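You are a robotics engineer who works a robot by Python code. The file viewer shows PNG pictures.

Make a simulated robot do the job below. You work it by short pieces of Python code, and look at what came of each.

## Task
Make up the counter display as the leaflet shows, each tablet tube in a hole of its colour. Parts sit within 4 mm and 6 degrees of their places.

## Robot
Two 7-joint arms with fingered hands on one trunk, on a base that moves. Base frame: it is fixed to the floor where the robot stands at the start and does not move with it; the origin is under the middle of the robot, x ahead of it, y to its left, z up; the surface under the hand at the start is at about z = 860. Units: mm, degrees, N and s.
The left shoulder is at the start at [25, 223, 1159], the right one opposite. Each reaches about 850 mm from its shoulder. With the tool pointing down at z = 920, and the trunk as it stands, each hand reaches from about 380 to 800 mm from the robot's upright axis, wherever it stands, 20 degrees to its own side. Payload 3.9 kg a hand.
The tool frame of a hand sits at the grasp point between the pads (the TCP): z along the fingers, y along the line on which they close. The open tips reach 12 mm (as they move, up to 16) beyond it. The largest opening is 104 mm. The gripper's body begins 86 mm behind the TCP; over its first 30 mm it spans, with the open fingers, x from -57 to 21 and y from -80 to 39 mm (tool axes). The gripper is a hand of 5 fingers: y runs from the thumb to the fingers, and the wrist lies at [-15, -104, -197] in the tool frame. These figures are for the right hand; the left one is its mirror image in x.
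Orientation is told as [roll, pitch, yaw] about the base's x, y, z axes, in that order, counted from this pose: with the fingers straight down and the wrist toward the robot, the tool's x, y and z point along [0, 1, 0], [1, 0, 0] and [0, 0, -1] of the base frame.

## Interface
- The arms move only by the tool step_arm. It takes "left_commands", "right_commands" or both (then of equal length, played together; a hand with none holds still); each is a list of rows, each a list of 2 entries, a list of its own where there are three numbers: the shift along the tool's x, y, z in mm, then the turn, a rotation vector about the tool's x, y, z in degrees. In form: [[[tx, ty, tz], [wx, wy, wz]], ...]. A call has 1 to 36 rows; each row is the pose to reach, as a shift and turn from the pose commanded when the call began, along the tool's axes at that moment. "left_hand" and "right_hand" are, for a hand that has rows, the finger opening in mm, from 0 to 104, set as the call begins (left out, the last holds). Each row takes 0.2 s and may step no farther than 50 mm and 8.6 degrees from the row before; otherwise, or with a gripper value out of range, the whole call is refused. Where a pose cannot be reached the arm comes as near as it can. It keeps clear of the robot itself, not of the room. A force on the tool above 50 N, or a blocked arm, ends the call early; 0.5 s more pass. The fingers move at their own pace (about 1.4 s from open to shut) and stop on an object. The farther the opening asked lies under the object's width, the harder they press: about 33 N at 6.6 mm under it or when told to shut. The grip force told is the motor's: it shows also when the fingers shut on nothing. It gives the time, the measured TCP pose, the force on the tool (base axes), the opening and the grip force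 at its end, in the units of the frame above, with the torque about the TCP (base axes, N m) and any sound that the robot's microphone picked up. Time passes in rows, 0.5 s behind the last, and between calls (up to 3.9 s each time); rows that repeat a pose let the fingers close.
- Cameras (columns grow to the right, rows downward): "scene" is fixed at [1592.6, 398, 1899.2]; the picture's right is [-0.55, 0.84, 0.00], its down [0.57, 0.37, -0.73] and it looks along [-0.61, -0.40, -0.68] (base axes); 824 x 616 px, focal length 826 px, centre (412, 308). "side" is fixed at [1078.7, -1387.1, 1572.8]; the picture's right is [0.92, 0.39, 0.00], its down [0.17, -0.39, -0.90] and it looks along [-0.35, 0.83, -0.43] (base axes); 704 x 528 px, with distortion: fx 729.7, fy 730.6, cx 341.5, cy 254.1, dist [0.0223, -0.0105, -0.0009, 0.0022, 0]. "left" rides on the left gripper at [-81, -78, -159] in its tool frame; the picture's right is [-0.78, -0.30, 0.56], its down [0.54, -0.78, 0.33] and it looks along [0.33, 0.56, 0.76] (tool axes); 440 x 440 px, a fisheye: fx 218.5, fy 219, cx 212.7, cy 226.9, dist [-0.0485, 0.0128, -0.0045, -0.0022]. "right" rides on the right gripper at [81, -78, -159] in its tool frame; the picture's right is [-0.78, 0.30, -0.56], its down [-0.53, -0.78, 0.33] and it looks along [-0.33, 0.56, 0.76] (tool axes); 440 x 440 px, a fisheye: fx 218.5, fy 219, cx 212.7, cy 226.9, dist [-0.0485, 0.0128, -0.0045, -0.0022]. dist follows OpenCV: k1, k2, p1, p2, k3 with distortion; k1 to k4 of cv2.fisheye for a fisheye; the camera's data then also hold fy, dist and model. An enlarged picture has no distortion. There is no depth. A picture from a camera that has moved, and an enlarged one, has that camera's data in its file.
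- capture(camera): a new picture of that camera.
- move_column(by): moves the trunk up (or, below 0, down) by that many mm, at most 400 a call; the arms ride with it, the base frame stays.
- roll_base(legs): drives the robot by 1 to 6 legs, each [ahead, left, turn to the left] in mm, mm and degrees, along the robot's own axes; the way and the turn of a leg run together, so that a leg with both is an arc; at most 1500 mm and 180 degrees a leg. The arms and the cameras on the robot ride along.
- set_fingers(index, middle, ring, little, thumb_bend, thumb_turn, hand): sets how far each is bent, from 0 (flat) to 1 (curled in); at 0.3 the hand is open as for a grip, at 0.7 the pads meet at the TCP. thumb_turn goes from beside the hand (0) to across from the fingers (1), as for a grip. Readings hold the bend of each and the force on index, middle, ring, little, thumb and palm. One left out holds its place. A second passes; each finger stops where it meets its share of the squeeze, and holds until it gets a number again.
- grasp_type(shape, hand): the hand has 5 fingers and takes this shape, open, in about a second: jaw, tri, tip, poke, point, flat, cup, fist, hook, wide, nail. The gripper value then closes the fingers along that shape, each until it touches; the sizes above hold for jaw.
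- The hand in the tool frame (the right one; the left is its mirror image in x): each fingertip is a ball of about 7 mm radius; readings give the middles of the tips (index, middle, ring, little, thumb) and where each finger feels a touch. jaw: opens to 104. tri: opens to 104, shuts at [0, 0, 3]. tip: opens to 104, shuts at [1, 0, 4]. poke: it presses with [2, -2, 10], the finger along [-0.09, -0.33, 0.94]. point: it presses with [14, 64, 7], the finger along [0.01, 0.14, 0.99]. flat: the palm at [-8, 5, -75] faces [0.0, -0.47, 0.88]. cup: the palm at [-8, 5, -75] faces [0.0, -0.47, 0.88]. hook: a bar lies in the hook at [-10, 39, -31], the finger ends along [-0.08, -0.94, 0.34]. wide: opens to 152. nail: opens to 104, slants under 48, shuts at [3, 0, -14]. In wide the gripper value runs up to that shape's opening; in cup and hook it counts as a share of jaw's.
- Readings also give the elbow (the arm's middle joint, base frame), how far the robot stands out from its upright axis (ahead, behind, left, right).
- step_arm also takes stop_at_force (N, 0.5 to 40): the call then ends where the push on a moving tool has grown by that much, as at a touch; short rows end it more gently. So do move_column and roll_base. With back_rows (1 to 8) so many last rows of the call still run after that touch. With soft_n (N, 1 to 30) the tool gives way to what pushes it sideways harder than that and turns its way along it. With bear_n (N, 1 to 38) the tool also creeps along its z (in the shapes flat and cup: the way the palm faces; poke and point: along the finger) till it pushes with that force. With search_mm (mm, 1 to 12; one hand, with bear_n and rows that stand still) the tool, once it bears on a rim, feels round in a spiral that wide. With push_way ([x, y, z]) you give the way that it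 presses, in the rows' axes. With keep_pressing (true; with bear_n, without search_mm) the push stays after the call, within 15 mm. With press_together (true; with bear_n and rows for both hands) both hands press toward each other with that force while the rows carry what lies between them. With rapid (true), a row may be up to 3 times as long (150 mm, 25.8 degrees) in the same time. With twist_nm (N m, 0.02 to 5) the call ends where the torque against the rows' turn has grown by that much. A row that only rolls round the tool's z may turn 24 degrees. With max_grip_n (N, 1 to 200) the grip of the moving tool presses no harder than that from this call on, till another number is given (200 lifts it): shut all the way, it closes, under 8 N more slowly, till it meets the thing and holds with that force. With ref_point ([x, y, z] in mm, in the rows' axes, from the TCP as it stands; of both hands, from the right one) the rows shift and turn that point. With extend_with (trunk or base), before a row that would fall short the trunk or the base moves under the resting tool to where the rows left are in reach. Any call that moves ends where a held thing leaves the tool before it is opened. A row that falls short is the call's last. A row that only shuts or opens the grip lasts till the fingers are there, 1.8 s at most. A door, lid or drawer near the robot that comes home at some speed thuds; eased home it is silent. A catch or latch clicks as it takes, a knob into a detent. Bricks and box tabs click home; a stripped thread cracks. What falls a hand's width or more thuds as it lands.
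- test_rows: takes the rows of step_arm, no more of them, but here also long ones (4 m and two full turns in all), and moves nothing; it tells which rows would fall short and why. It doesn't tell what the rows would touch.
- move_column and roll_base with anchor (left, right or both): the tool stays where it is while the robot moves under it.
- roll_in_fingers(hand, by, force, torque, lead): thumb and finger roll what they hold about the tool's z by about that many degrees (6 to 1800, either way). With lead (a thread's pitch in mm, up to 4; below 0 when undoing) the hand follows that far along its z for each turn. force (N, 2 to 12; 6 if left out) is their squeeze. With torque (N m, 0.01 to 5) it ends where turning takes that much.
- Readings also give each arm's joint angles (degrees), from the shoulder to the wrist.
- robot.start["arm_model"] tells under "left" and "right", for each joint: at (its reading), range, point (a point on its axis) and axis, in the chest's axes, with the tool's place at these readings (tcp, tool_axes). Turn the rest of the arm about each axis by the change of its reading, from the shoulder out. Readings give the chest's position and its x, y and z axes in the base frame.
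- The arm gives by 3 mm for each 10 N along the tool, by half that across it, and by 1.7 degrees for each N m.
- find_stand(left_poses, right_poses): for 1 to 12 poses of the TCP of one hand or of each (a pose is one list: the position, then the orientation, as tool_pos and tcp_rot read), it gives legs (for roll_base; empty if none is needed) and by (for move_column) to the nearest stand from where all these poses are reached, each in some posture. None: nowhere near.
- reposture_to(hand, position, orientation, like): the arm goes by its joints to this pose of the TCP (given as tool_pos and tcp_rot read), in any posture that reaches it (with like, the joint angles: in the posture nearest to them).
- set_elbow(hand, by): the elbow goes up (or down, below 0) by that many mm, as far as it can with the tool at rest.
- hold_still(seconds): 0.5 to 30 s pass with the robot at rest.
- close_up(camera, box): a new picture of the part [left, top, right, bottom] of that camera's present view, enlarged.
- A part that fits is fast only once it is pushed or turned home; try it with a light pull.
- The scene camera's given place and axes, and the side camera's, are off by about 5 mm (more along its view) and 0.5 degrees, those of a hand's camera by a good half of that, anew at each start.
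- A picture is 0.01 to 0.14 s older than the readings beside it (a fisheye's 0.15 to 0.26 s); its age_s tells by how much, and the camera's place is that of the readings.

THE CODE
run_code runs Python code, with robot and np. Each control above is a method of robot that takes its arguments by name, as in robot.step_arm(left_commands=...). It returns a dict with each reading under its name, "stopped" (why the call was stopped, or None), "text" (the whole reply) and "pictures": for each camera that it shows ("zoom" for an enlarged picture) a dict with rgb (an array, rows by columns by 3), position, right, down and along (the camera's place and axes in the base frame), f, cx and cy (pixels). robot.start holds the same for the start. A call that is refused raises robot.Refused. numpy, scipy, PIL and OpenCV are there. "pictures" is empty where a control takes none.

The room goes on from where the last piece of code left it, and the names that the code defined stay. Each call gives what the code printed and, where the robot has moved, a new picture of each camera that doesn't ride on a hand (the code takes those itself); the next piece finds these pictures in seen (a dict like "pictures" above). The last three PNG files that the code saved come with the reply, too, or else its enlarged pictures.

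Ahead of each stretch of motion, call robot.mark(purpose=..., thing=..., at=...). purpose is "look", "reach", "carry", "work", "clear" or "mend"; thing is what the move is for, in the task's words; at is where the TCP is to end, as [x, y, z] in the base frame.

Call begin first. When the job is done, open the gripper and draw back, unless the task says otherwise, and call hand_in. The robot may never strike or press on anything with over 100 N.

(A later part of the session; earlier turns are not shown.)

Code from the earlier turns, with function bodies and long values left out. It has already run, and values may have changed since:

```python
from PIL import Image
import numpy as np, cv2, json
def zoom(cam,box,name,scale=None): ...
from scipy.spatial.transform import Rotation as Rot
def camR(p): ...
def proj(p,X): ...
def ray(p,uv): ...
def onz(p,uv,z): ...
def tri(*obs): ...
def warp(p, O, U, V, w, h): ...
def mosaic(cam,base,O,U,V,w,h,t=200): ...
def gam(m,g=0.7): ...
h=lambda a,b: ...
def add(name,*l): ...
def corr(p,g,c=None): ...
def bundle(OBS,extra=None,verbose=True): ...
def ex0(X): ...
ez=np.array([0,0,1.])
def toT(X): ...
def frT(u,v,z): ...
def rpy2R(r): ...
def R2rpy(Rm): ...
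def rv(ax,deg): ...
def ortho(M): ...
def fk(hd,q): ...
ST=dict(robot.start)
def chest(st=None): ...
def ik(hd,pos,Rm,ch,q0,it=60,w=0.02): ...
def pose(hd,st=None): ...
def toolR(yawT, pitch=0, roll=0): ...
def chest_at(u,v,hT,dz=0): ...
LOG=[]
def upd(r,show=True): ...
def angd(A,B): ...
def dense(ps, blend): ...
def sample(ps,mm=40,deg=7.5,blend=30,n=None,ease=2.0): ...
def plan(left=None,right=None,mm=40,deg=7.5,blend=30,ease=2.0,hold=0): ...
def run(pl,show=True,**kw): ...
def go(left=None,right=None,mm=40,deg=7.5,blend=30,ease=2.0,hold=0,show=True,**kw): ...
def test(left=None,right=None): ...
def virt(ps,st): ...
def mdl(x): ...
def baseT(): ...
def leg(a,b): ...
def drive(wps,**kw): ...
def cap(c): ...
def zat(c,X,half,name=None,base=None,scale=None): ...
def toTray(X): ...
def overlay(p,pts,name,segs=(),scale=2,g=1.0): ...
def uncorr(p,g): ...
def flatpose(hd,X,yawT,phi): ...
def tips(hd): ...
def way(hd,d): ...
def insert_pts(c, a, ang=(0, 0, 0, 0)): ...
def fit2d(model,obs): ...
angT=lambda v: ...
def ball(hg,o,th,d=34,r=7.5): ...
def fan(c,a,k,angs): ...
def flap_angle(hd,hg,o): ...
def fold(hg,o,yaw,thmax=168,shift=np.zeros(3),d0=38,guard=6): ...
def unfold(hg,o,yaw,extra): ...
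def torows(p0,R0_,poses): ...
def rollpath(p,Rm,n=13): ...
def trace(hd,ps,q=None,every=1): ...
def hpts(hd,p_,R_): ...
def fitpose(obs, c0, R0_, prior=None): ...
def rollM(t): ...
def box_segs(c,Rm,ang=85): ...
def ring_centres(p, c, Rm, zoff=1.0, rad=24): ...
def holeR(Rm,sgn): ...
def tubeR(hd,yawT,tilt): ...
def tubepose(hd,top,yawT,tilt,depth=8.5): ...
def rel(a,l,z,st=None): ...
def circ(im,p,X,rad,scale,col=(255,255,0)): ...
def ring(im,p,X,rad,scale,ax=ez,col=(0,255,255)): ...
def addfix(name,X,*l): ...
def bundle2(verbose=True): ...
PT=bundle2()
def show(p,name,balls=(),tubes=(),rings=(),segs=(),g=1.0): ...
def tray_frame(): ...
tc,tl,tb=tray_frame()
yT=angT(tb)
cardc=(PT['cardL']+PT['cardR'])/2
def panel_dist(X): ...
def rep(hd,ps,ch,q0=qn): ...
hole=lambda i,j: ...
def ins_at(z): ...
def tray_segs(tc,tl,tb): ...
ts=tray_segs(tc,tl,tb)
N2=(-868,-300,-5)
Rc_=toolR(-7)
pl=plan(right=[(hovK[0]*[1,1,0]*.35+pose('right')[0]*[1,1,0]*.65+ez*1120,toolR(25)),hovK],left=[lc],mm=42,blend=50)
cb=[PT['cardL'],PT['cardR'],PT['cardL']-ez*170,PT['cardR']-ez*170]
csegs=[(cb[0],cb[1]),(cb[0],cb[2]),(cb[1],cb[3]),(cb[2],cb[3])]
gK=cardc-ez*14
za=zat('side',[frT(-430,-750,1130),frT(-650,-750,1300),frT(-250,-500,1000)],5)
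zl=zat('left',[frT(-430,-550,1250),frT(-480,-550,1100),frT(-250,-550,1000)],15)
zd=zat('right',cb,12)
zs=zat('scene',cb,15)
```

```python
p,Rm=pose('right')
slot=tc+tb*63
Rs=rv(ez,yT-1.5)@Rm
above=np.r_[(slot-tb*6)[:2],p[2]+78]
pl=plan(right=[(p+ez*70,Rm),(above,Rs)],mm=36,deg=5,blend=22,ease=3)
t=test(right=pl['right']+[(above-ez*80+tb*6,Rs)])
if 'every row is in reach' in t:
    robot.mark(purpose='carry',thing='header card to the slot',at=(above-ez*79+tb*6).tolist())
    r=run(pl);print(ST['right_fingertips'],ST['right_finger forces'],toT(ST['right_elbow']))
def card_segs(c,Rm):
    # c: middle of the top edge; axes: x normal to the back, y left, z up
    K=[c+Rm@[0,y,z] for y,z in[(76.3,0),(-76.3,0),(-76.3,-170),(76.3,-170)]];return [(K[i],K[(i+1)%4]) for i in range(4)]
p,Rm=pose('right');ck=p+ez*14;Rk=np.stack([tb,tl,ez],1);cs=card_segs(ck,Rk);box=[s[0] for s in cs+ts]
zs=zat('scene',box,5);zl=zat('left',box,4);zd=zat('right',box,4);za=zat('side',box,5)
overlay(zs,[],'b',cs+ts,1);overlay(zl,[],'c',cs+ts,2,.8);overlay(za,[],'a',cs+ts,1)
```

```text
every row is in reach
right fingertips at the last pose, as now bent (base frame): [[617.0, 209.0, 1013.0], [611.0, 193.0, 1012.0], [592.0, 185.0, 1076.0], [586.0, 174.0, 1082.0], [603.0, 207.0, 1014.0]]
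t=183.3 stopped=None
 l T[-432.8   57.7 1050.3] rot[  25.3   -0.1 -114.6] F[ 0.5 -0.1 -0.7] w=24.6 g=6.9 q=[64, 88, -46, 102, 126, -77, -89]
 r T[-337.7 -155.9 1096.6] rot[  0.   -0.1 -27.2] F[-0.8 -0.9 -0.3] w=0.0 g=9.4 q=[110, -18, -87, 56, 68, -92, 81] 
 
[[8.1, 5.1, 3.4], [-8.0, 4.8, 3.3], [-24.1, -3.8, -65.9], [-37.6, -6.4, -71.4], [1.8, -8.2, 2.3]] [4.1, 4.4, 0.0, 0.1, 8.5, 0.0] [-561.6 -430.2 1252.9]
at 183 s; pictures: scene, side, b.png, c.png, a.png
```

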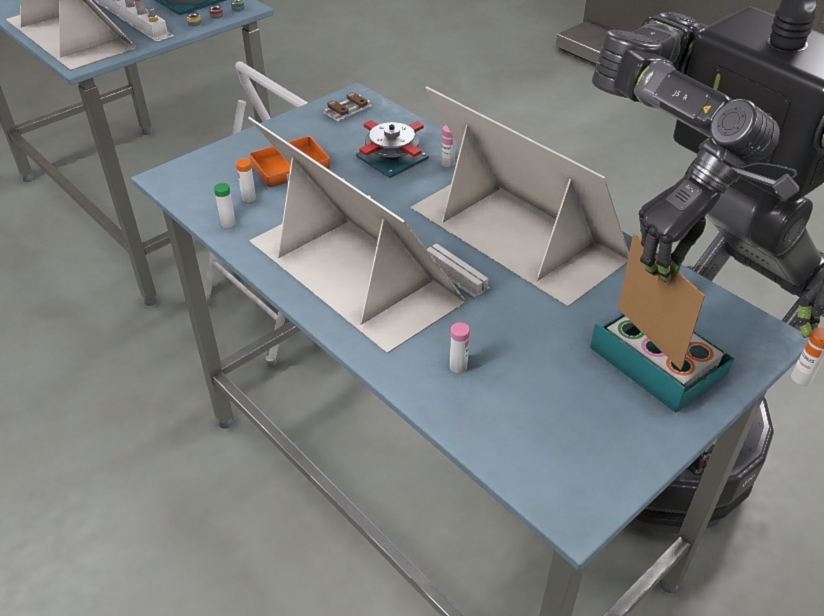

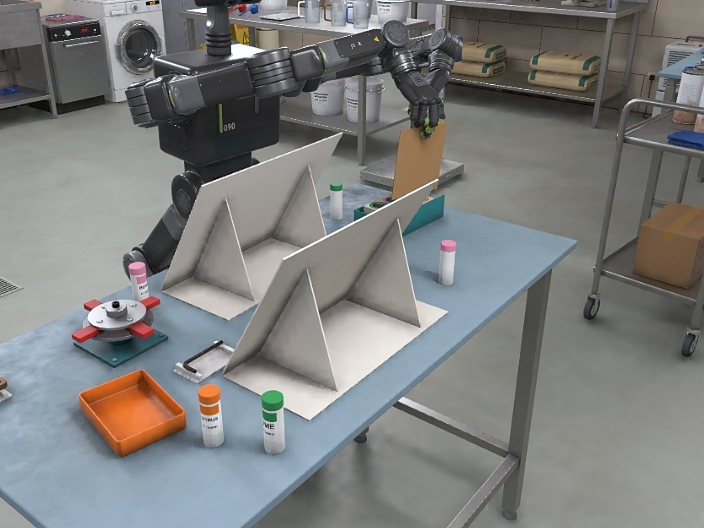

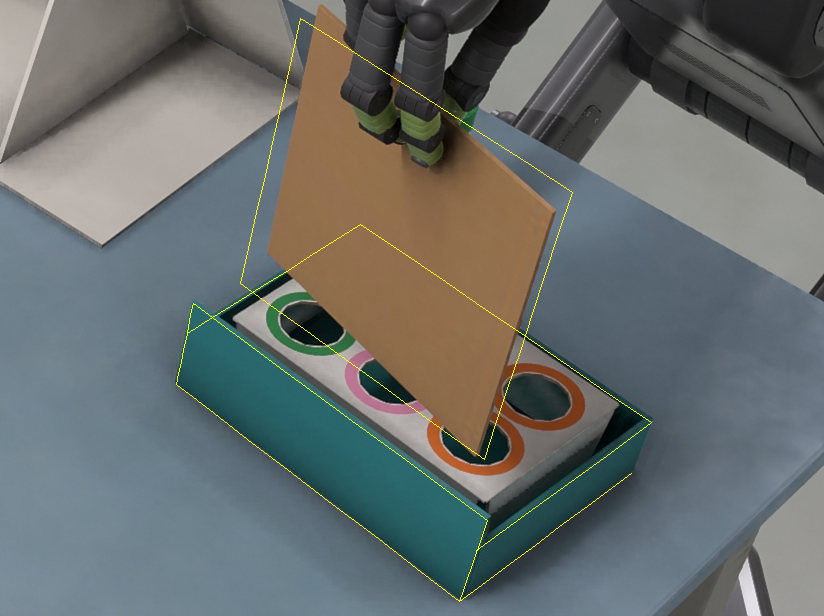

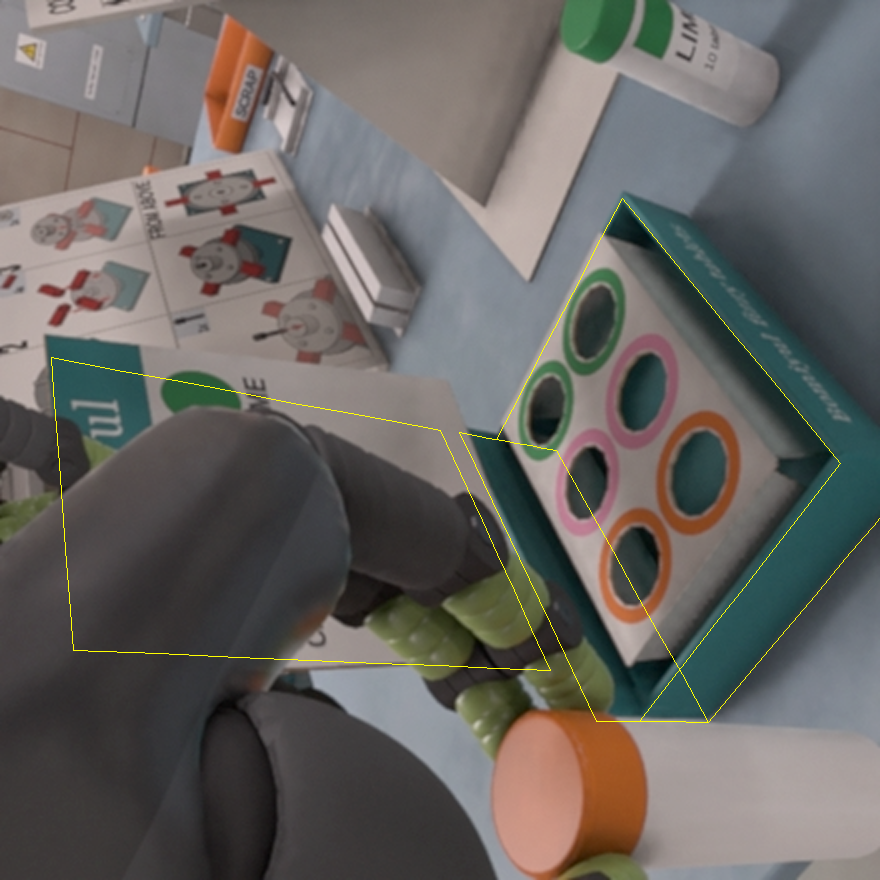

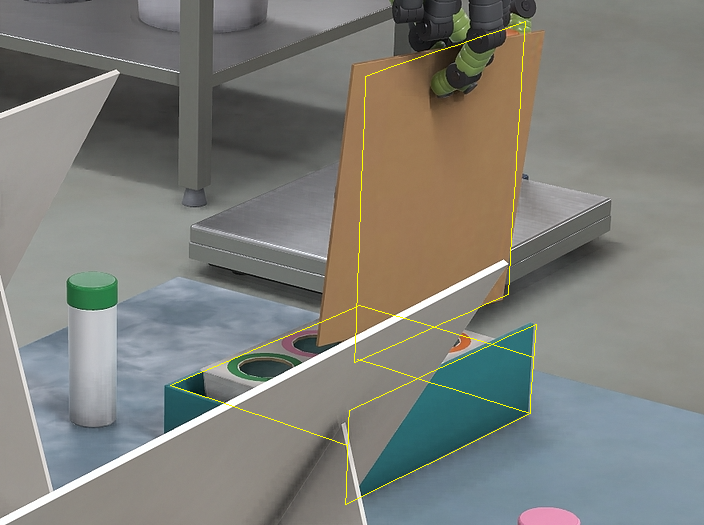

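```python
ob=[(zs,(1.5,76.3,0),(552,213)),(zs,(1.5,-76.3,0),(318,6)),(zs,(1.5,-76.3,-170),(268,253)),(zs,(1.5,76.3,-170),(476,457)),
    (za,(1.5,-76.3,0),(354,66)),(za,(1.5,76.3,0),(544,33)),(za,(1.5,-76.3,-170),(320,346)),(zl,(-1.5,-76.3,0),h(45,335)),(zl,(-1.5,-76.3,-170),h(449,380))]
cK,RK,e=fitpose(ob,ck,Rk);print(toTray(cK) if 0 else Rk.T@(cK-tc),np.degrees(Rot.from_matrix(Rk.T@RK).as_rotvec()),e)
p,Rm=pose('right');HK=(RK.T@(p-cK),RK.T@Rm);print(HK[0])
def card_at(x,z): return tc+tb*x+ez*(z+170)+Rk@HK[0],Rk@HK[1]
r=go(right=[card_at(59,64)],mm=8,deg=2.5)
print(pose('right')[0]-card_at(59,64)[0],ST['right_fingertips'])
cs=card_segs(tc+tb*59+ez*234,Rk);box=[s[0] for s in cs+ts]
zs=zat('scene',box,5);zl=zat('left',box,4);zd=zat('right',[tc+tb*60+tl*95+ez*50,tc+tb*60-tl*95+ez*50,tc+tl*60+ez*40],5);za=zat('side',box,5)
overlay(zs,[],'b',cs+ts,1);overlay(zd,[],'c',cs+ts,2,.8);overlay(za,[],'a',cs+ts,1)
```

```text
[ 57.9   2.9 250.7] [-2.5  4.7 -8.5] [0.3 0.7 0.5 0.8 1.2 0.9 0.8 0.4 0.9]
[  0.6  -1.4 -14.2]
t=184.9 stopped=None
 l T[-432.8   57.9 1050.2] rot[  25.3   -0.1 -114.6] F[-0.2 -0.3  0.1] w=24.6 g=6.7 q=[64, 88, -46, 102, 126, -77, -90]
 r T[-335.2 -158.9 1079.6] rot[  3.1  -4.8 -19.1] F[-0.8  0.5  0.1] w=0.0 g=9.9 q=[108, -11, -88, 70, 63, -85, 82] 
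 
[ 0.  -0.5 -0.2] [[8.1, 5.1, 3.4], [-8.0, 4.8, 3.3], [-24.1, -3.8, -65.9], [-37.6, -6.4, -71.4], [1.8, -8.2, 2.3]]
at 185 s; pictures: scene, side, b.png, c.png, a.png
```

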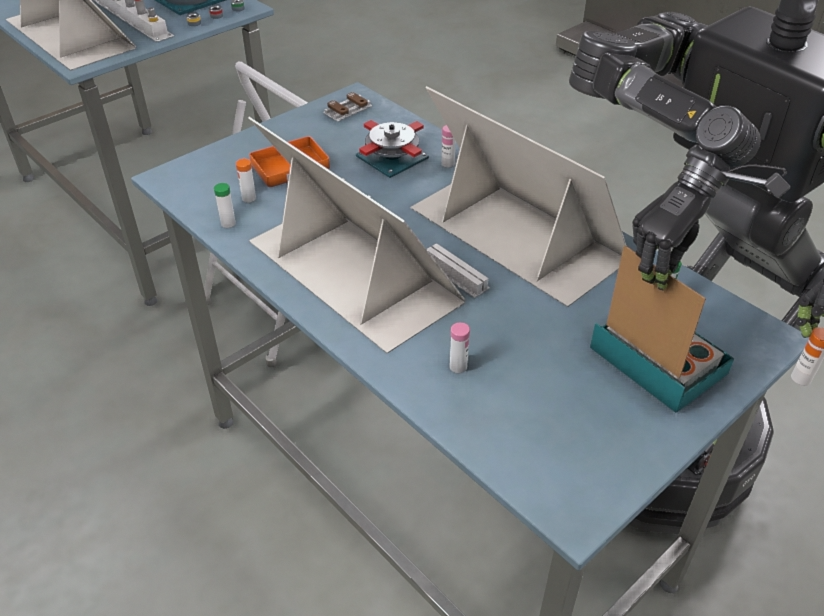

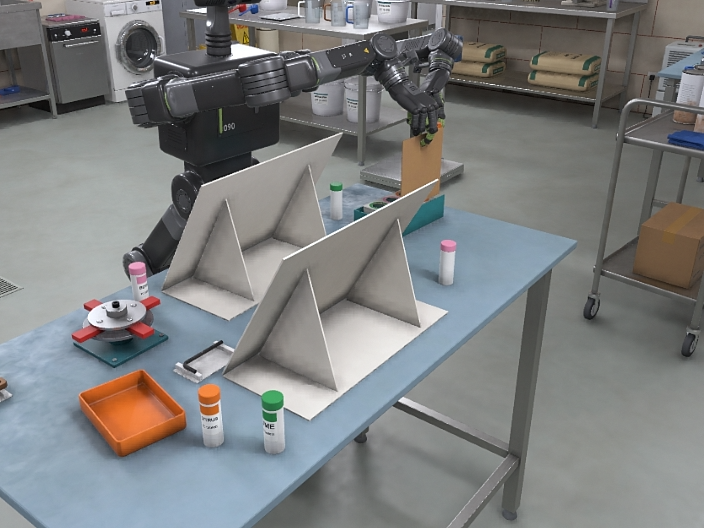

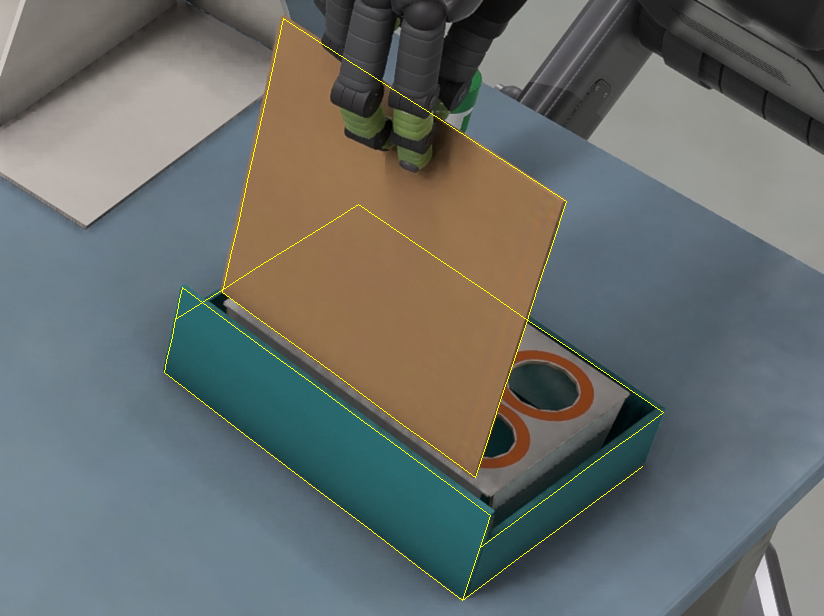

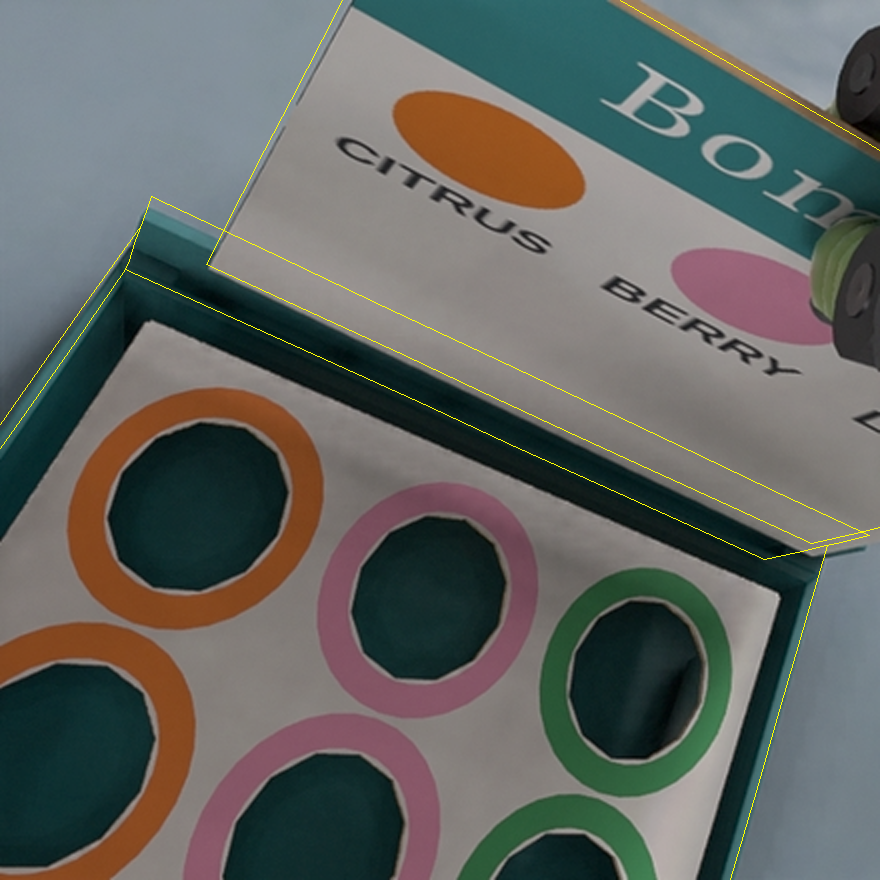

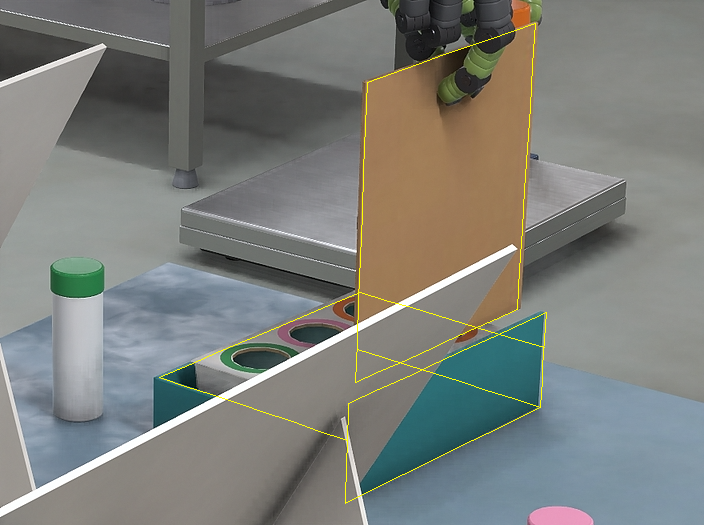

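```python
r=go(right=[card_at(60,52),card_at(64.2,46),card_at(64.2,34),card_at(63.4,24)],mm=4.5,blend=3,ease=1,stop_at_force=2.5)
p,Rm=pose('right');print(Rk.T@(p-card_at(63,0)[0]),ST['right_finger forces'])
zb_=p[2]-card_at(63,0)[0][2]
cs=card_segs(tc+tb*63.4+ez*(170+zb_),Rk);box=[s[0] for s in cs+ts]
zs=zat('scene',box,5);zl=zat('left',[tc+tb*60+tl*95+ez*50,tc+tb*60-tl*95+ez*50,tc+tl*60+ez*40],5);zd=zat('right',[tc+tb*60+tl*95+ez*50,tc+tb*60-tl*95+ez*50,tc+tl*60+ez*40],5)
overlay(zs,[],'b',cs+ts,1);overlay(zd,[],'c',[],2,.6);overlay(zl,[],'a',[],2,.6)
```

```text
t=187.2 stopped=stopped in row 9 (right hand): the force on the tool changed by as much as was asked; the commanded pose now lies on the row's line, as far along as the tool got
 l T[-432.7   57.8 1050.3] rot[  25.3   -0.1 -114.6] F[ 0.4  0.2 -0.7] w=24.6 g=7.0 q=[64, 88, -46, 102, 126, -77, -90]
 r T[-331.4 -158.5 1052.3] rot[  3.1  -4.6 -19.1] F[ 1.1 -0.9 -0.1] w=0.1 g=10.1 q=[105, -11, -91, 70, 62, -82, 84] 
 
[-0.1  0.1 36.5] [4.1, 4.7, 0.0, 0.1, 8.8, 0.0]
at 187 s; pictures: scene, side, b.png, c.png, a.png
```

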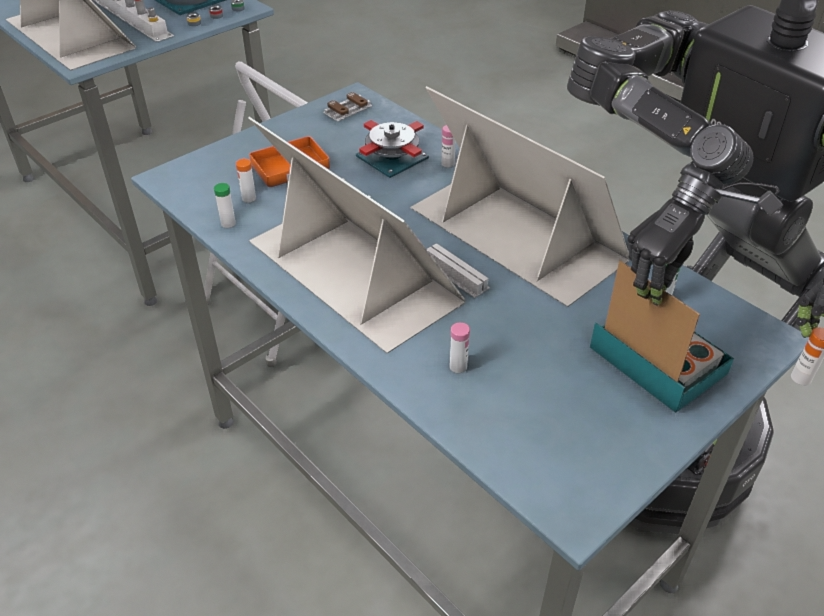

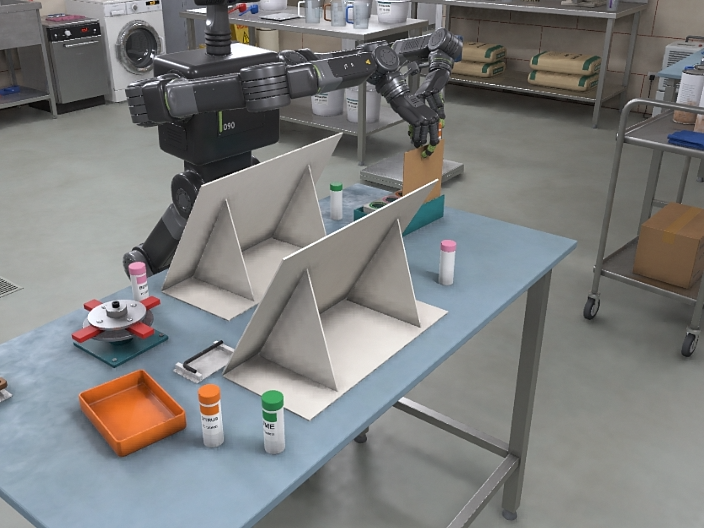

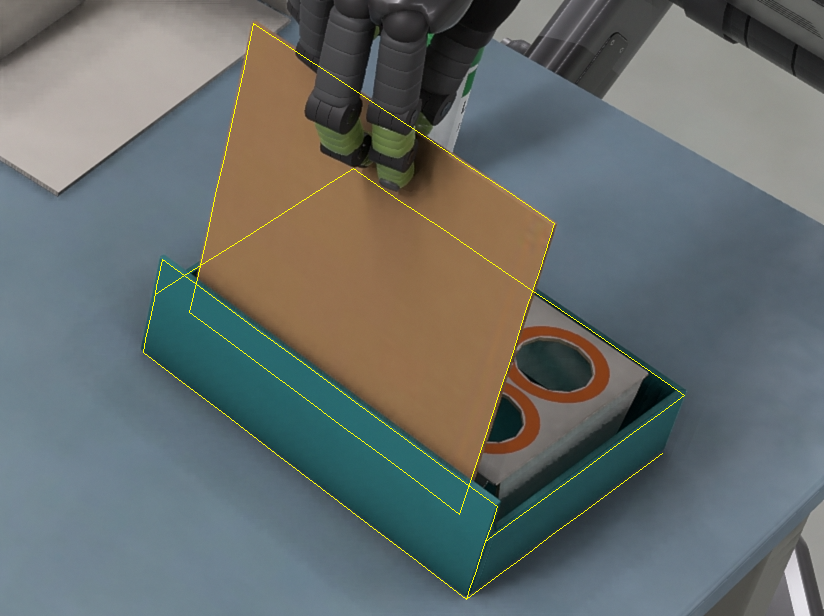

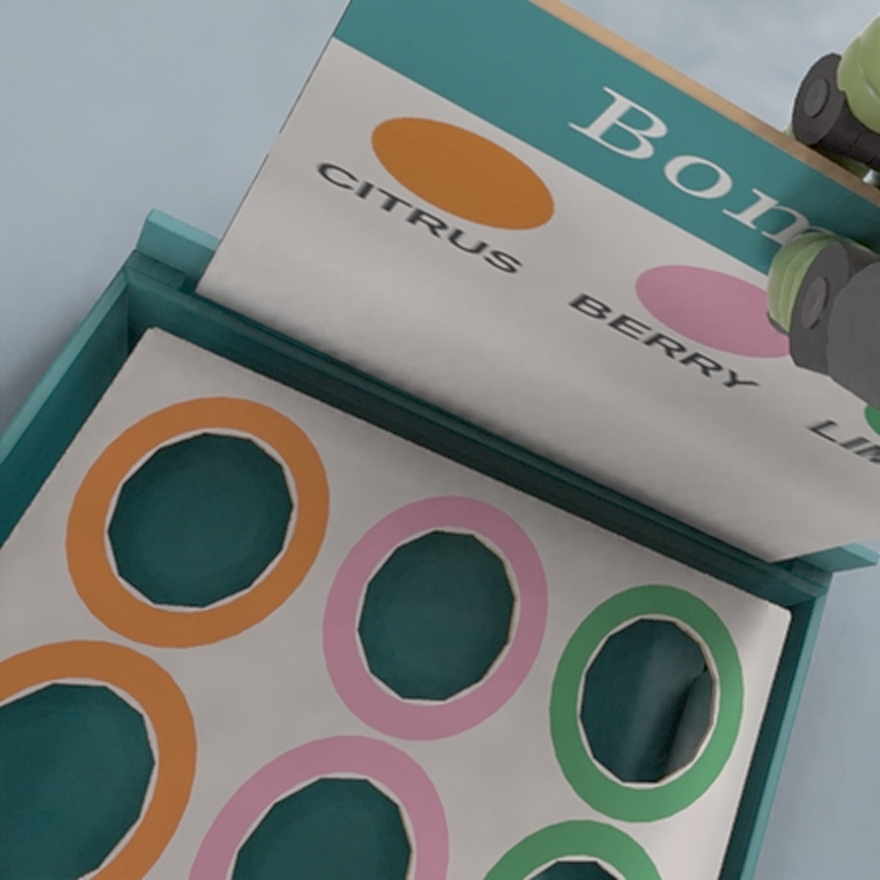

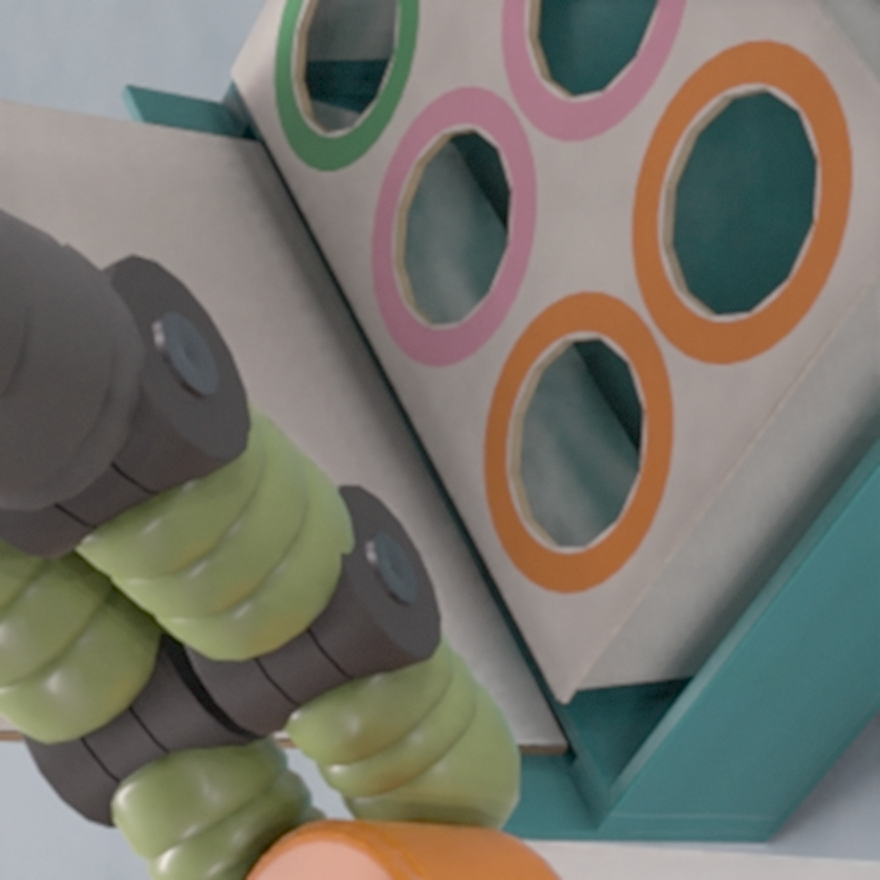

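```python
import inspect
print(HK, Rk)
P,Rm=pose('right')
Rc=Rm@HK[1].T
top=P-Rc@HK[0]
print(Rc, toT(top))
bot=top-Rc[:,2]*170
print((bot-tc)@tb,(bot-tc)@tl,(bot-tc)@ez)
pts=[tc+tb*63+tl*y+ez*z for y in(-90,90) for z in (30,65)]
zat('scene',pts,10,'a')
zat('right',pts,10,'b')
zat('left',pts,10,'c')
```

```text
(array([  0.6,  -1.4, -14.2]), array([[-0. ,  1. ,  0.1],
       [ 1. ,  0. ,  0. ],
       [ 0. ,  0.1, -1. ]])) [[ 0.9  0.3  0. ]
 [-0.3  0.9  0. ]
 [ 0.   0.   1. ]]
[[ 0.9  0.3 -0. ]
 [-0.3  0.9 -0. ]
 [ 0.   0.   1. ]] [-331.9 -157.2 1066.5]
62.9433641567046 0.9295101634038777 36.47272257623297
at 187 s; pictures: a.png, b.png, c.png
```

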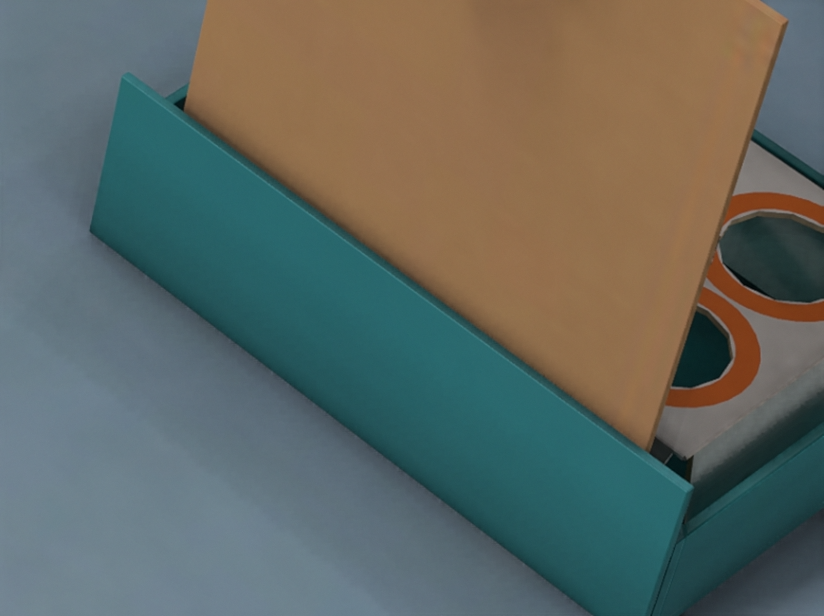

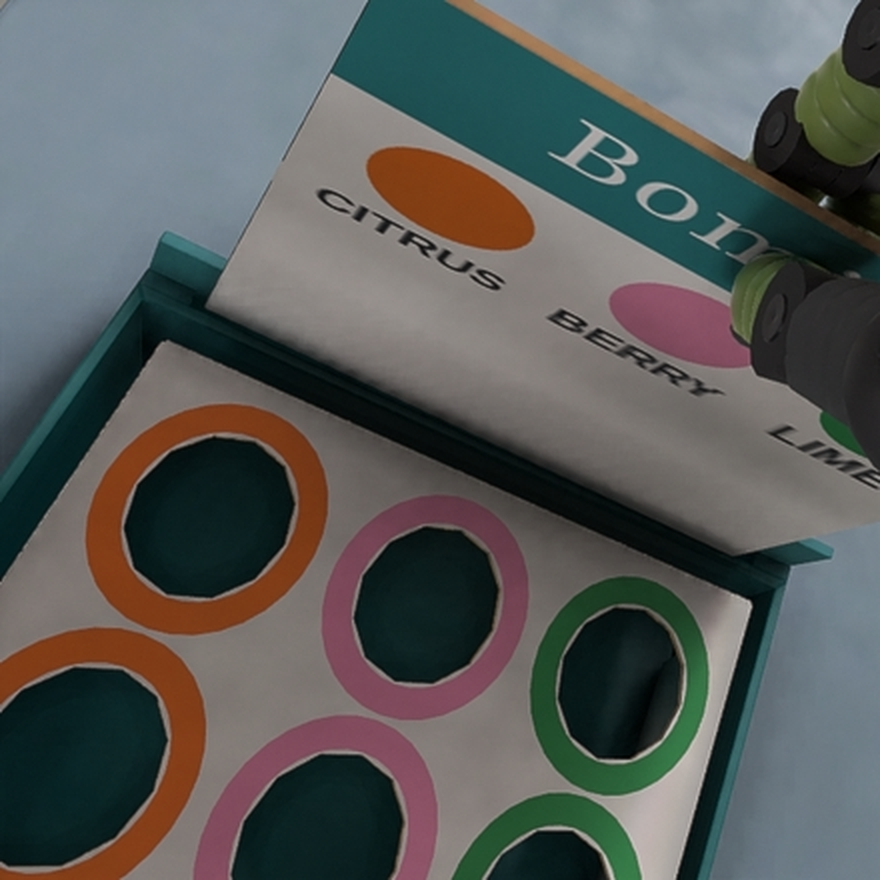

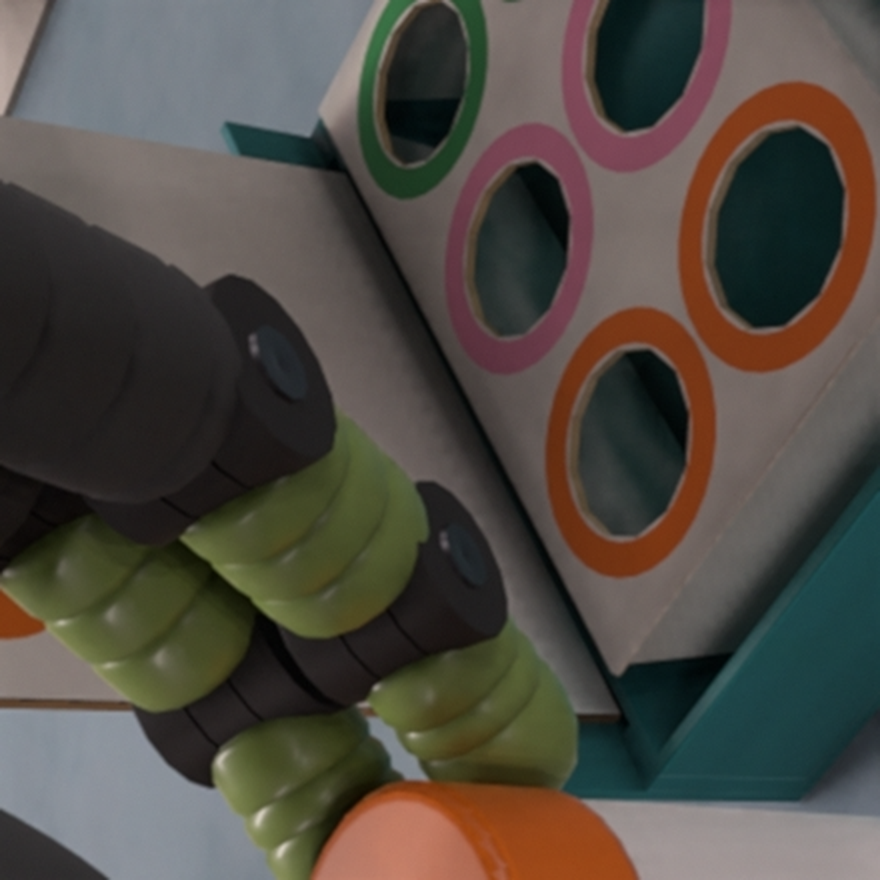

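```python
zat('right',[tc+tb*62+tl*78+ez*38],18,'a')
zat('right',[tc+tb*62-tl*78+ez*38],18,'b')
zat('left',[tc+tb*62+tl*78+ez*38],22,'c')
for n in 'abc':
    im=np.array(Image.open(n+'.png'));Image.fromarray(gam(im,0.55)).save(n+'.png')
print(LOG[-1][:3000])
```

```text
time: 187.2
left_tool_pos: [565.8, 436.7, 1050.3]
left_tcp_rot: [25.3, -0.1, -114.6]
left_wrist_force: [0.4, 0.2, -0.7]
left_ft_torque: [0.02, -0.02, -0.01]
left_width: 24.6
left_finger_force: 7.0
left_shape: tri
left_bend: [0.61, 0.61, 1.0, 1.0, 0.59, 1.0]
left_finger forces: [3.2, 3.4, 0.1, 0.1, 6.4, 0.1]
left_fingertips: [[-8.6, 19.0, 4.7], [9.5, 17.9, 4.0], [24.0, -4.6, -66.1], [37.4, -4.5, -70.8], [0.3, -21.6, 3.2]]
left_touch: [[-6.9, 14.1, 5.6], [7.3, 12.9, 3.2], -, -, [0.5, -16.7, 3.8]]
left_joint angles: [63.5, 88.0, -45.9, 101.9, 126.2, -76.9, -89.8]
left_elbow: [285.5, 700.7, 1161.2]
right_tool_pos: [609.3, 201.8, 1052.3]
right_tcp_rot: [3.1, -4.6, -19.1]
right_wrist_force: [1.1, -0.9, -0.1]
right_ft_torque: [0.01, 0.0, 0.0]
right_width: 0.1
right_finger_force: 10.1
right_shape: tri
right_bend: [0.7, 0.71, 1.0, 1.0, 0.69, 1.0]
right_finger forces: [4.1, 4.7, 0.0, 0.1, 8.8, 0.0]
right_fingertips: [[8.1, 5.1, 3.4], [-8.0, 4.8, 3.3], [-24.1, -3.8, -65.9], [-37.6, -6.4, -71.4], [1.8, -8.2, 2.3]]
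right_touch: [[8.6, 0.6, 3.7], [-8.1, 0.1, 3.1], -, -, [-0.4, -1.7, 3.5]]
right_joint angles: [105.4, -11.1, -90.8, 69.7, 61.8, -82.3, 84.2]
right_elbow: [325.6, -44.0, 1231.3]
right joints allow a turn about the tool's z of: [30.0, -110.0]
trunk travel left (down, up): [-277.0, 115.0]
robot x, y, heading: [56.8, 199.3, -19.0]
stands out: [567.0, 380.0, 612.0, 284.0]
chest position: [44.3, 208.4, 1162.6]
chest axes: [[0.9436, -0.3273, -0.0497], [0.3276, 0.9448, -0.003], [0.0479, -0.0135, 0.9988]]
stopped in row 9 (right hand): the force on the tool changed by as much as was asked; the commanded pose now lies on the row's line, as far along as the tool got
at 187 s; pictures: a.png, b.png, c.png
```

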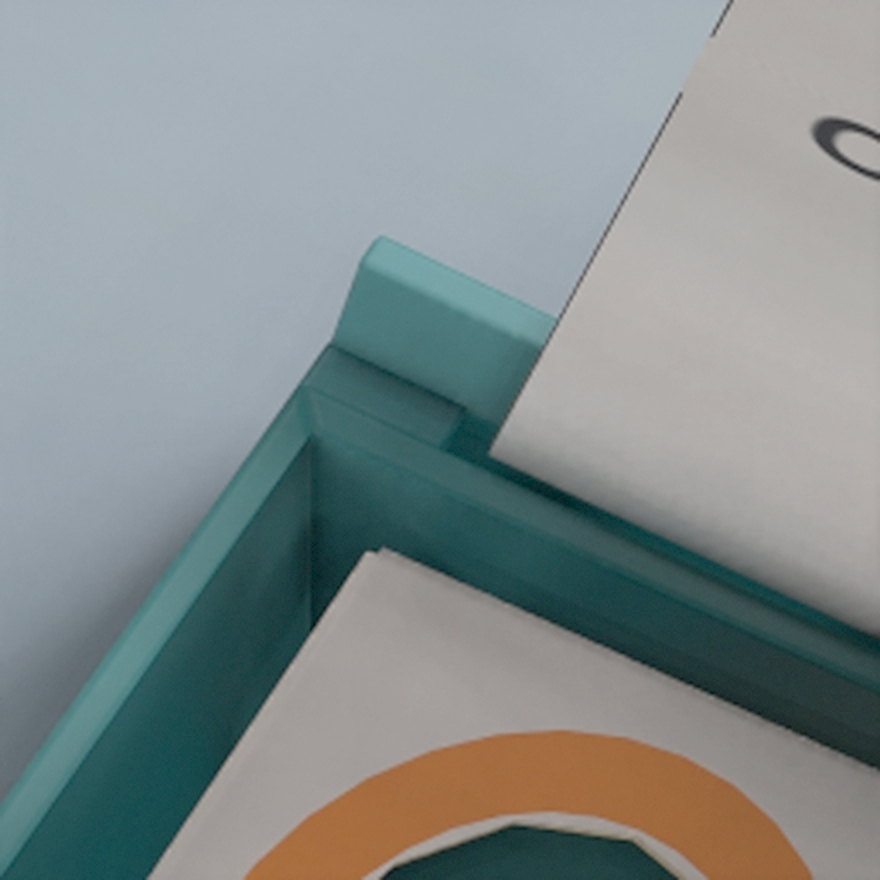

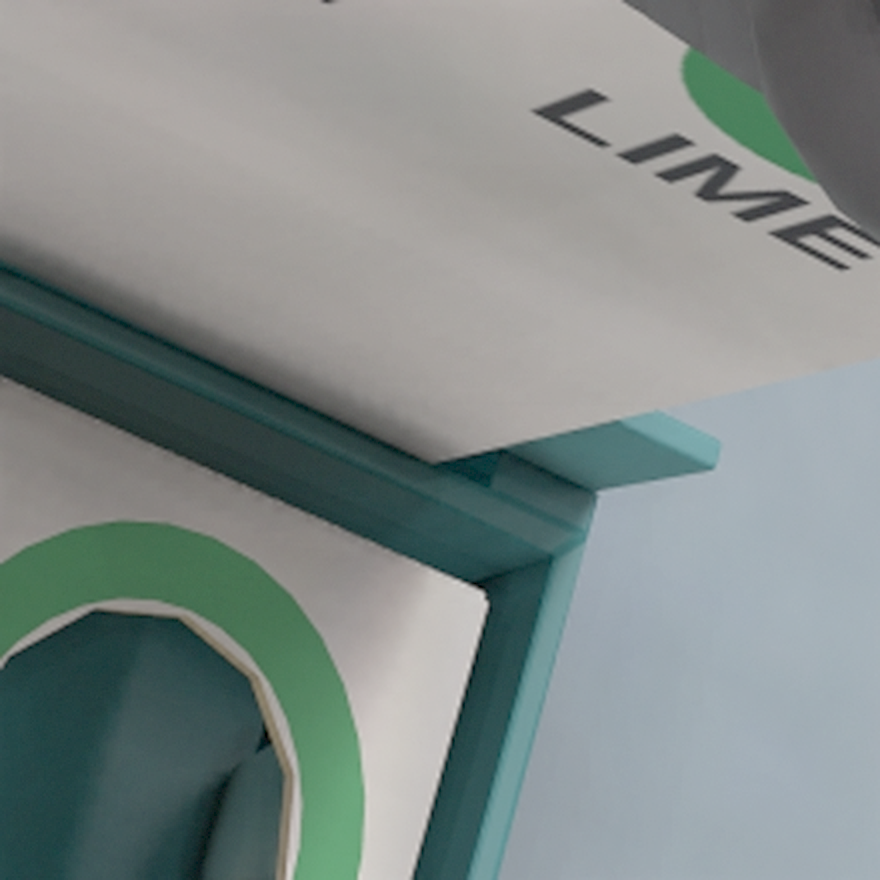

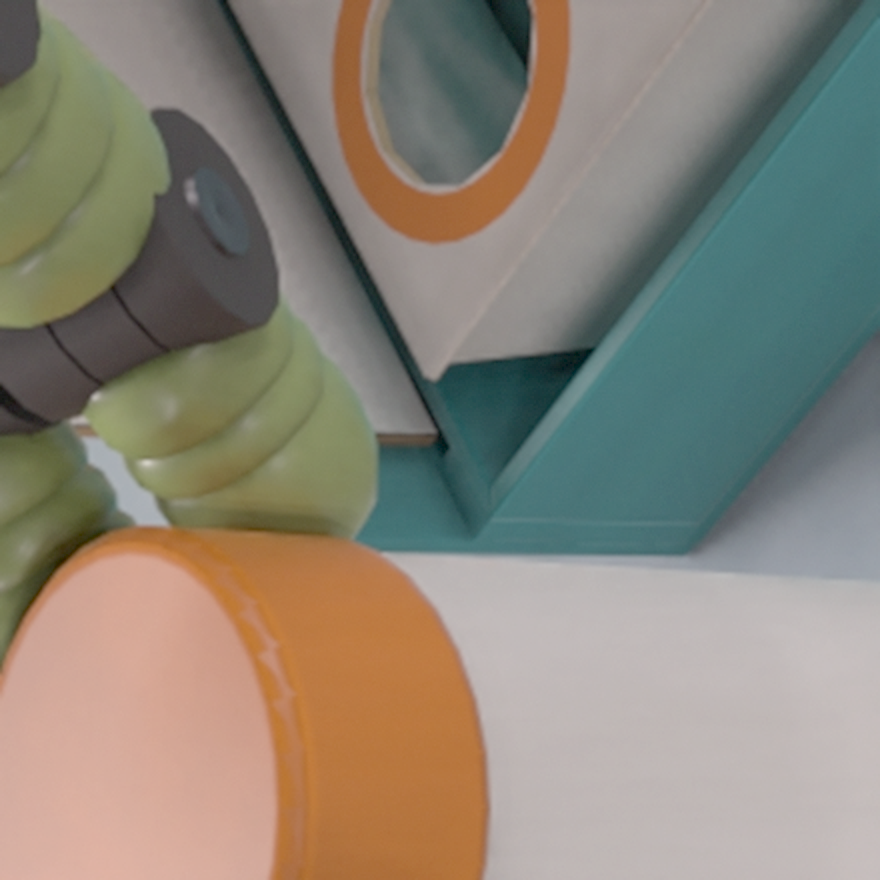

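```python
P,Rm=pose('right')
goal=P+tb*1.0-ez*35.5
robot.mark(purpose='carry',thing='header card',at=goal.round(1).tolist())
W=[(P+tb*1.3+ez*1.0,Rm),(P+tb*1.4-ez*1,Rm),(P+tb*1.4-ez*4,Rm),(P+tb*1.3-ez*8,Rm),(P+tb*1.2-ez*13,Rm),(P+tb*1.1-ez*18,Rm),(P+tb*1.0-ez*23,Rm),(P+tb*1.0-ez*28,Rm),(P+tb*1.0-ez*32,Rm),(P+tb*1.0-ez*35,Rm),(P+tb*1.0-ez*37,Rm)]
r=run({'right':W},stop_at_force=4)
def cardnow():
    P,Rm=pose('right');Rc=Rm@HK[1].T;top=P-Rc@HK[0];bot=top-Rc[:,2]*170
    print('card bottom x,y,z',np.round([(bot-tc)@tb,(bot-tc)@tl,(bot-tc)@ez],1));return top,Rc
cardnow()
zat('right',[tc+tb*62+tl*y+ez*38 for y in(-85,85)],14,'a')
p=zat('scene',[tc+tb*63+tl*y+ez*z for y in(-90,90) for z in (0,180)],10)
overlay(p,[],'b',ts+card_segs(tc+tb*63+ez*172,Rk),scale=1)
```

```text
t=188.6 stopped=stopped in row 4 (right hand): the force on the tool changed by as much as was asked; the commanded pose now lies on the row's line, as far along as the tool got
 l T[-432.7   57.7 1050.3] rot[  25.3   -0.1 -114.6] F[ 0.4  0.4 -0.8] w=24.6 g=6.5 q=[64, 88, -46, 102, 126, -77, -90]
 r T[-328.5 -158.5 1050.4] rot[  2.9  -4.5 -19. ] F[ 0.   0.2 -0.4] w=0.1 g=9.9 q=[105, -11, -91, 69, 62, -82, 84] 
 
card bottom x,y,z [65.6  0.7 34.6]
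at 189 s; pictures: scene, side, a.png, b.png
```

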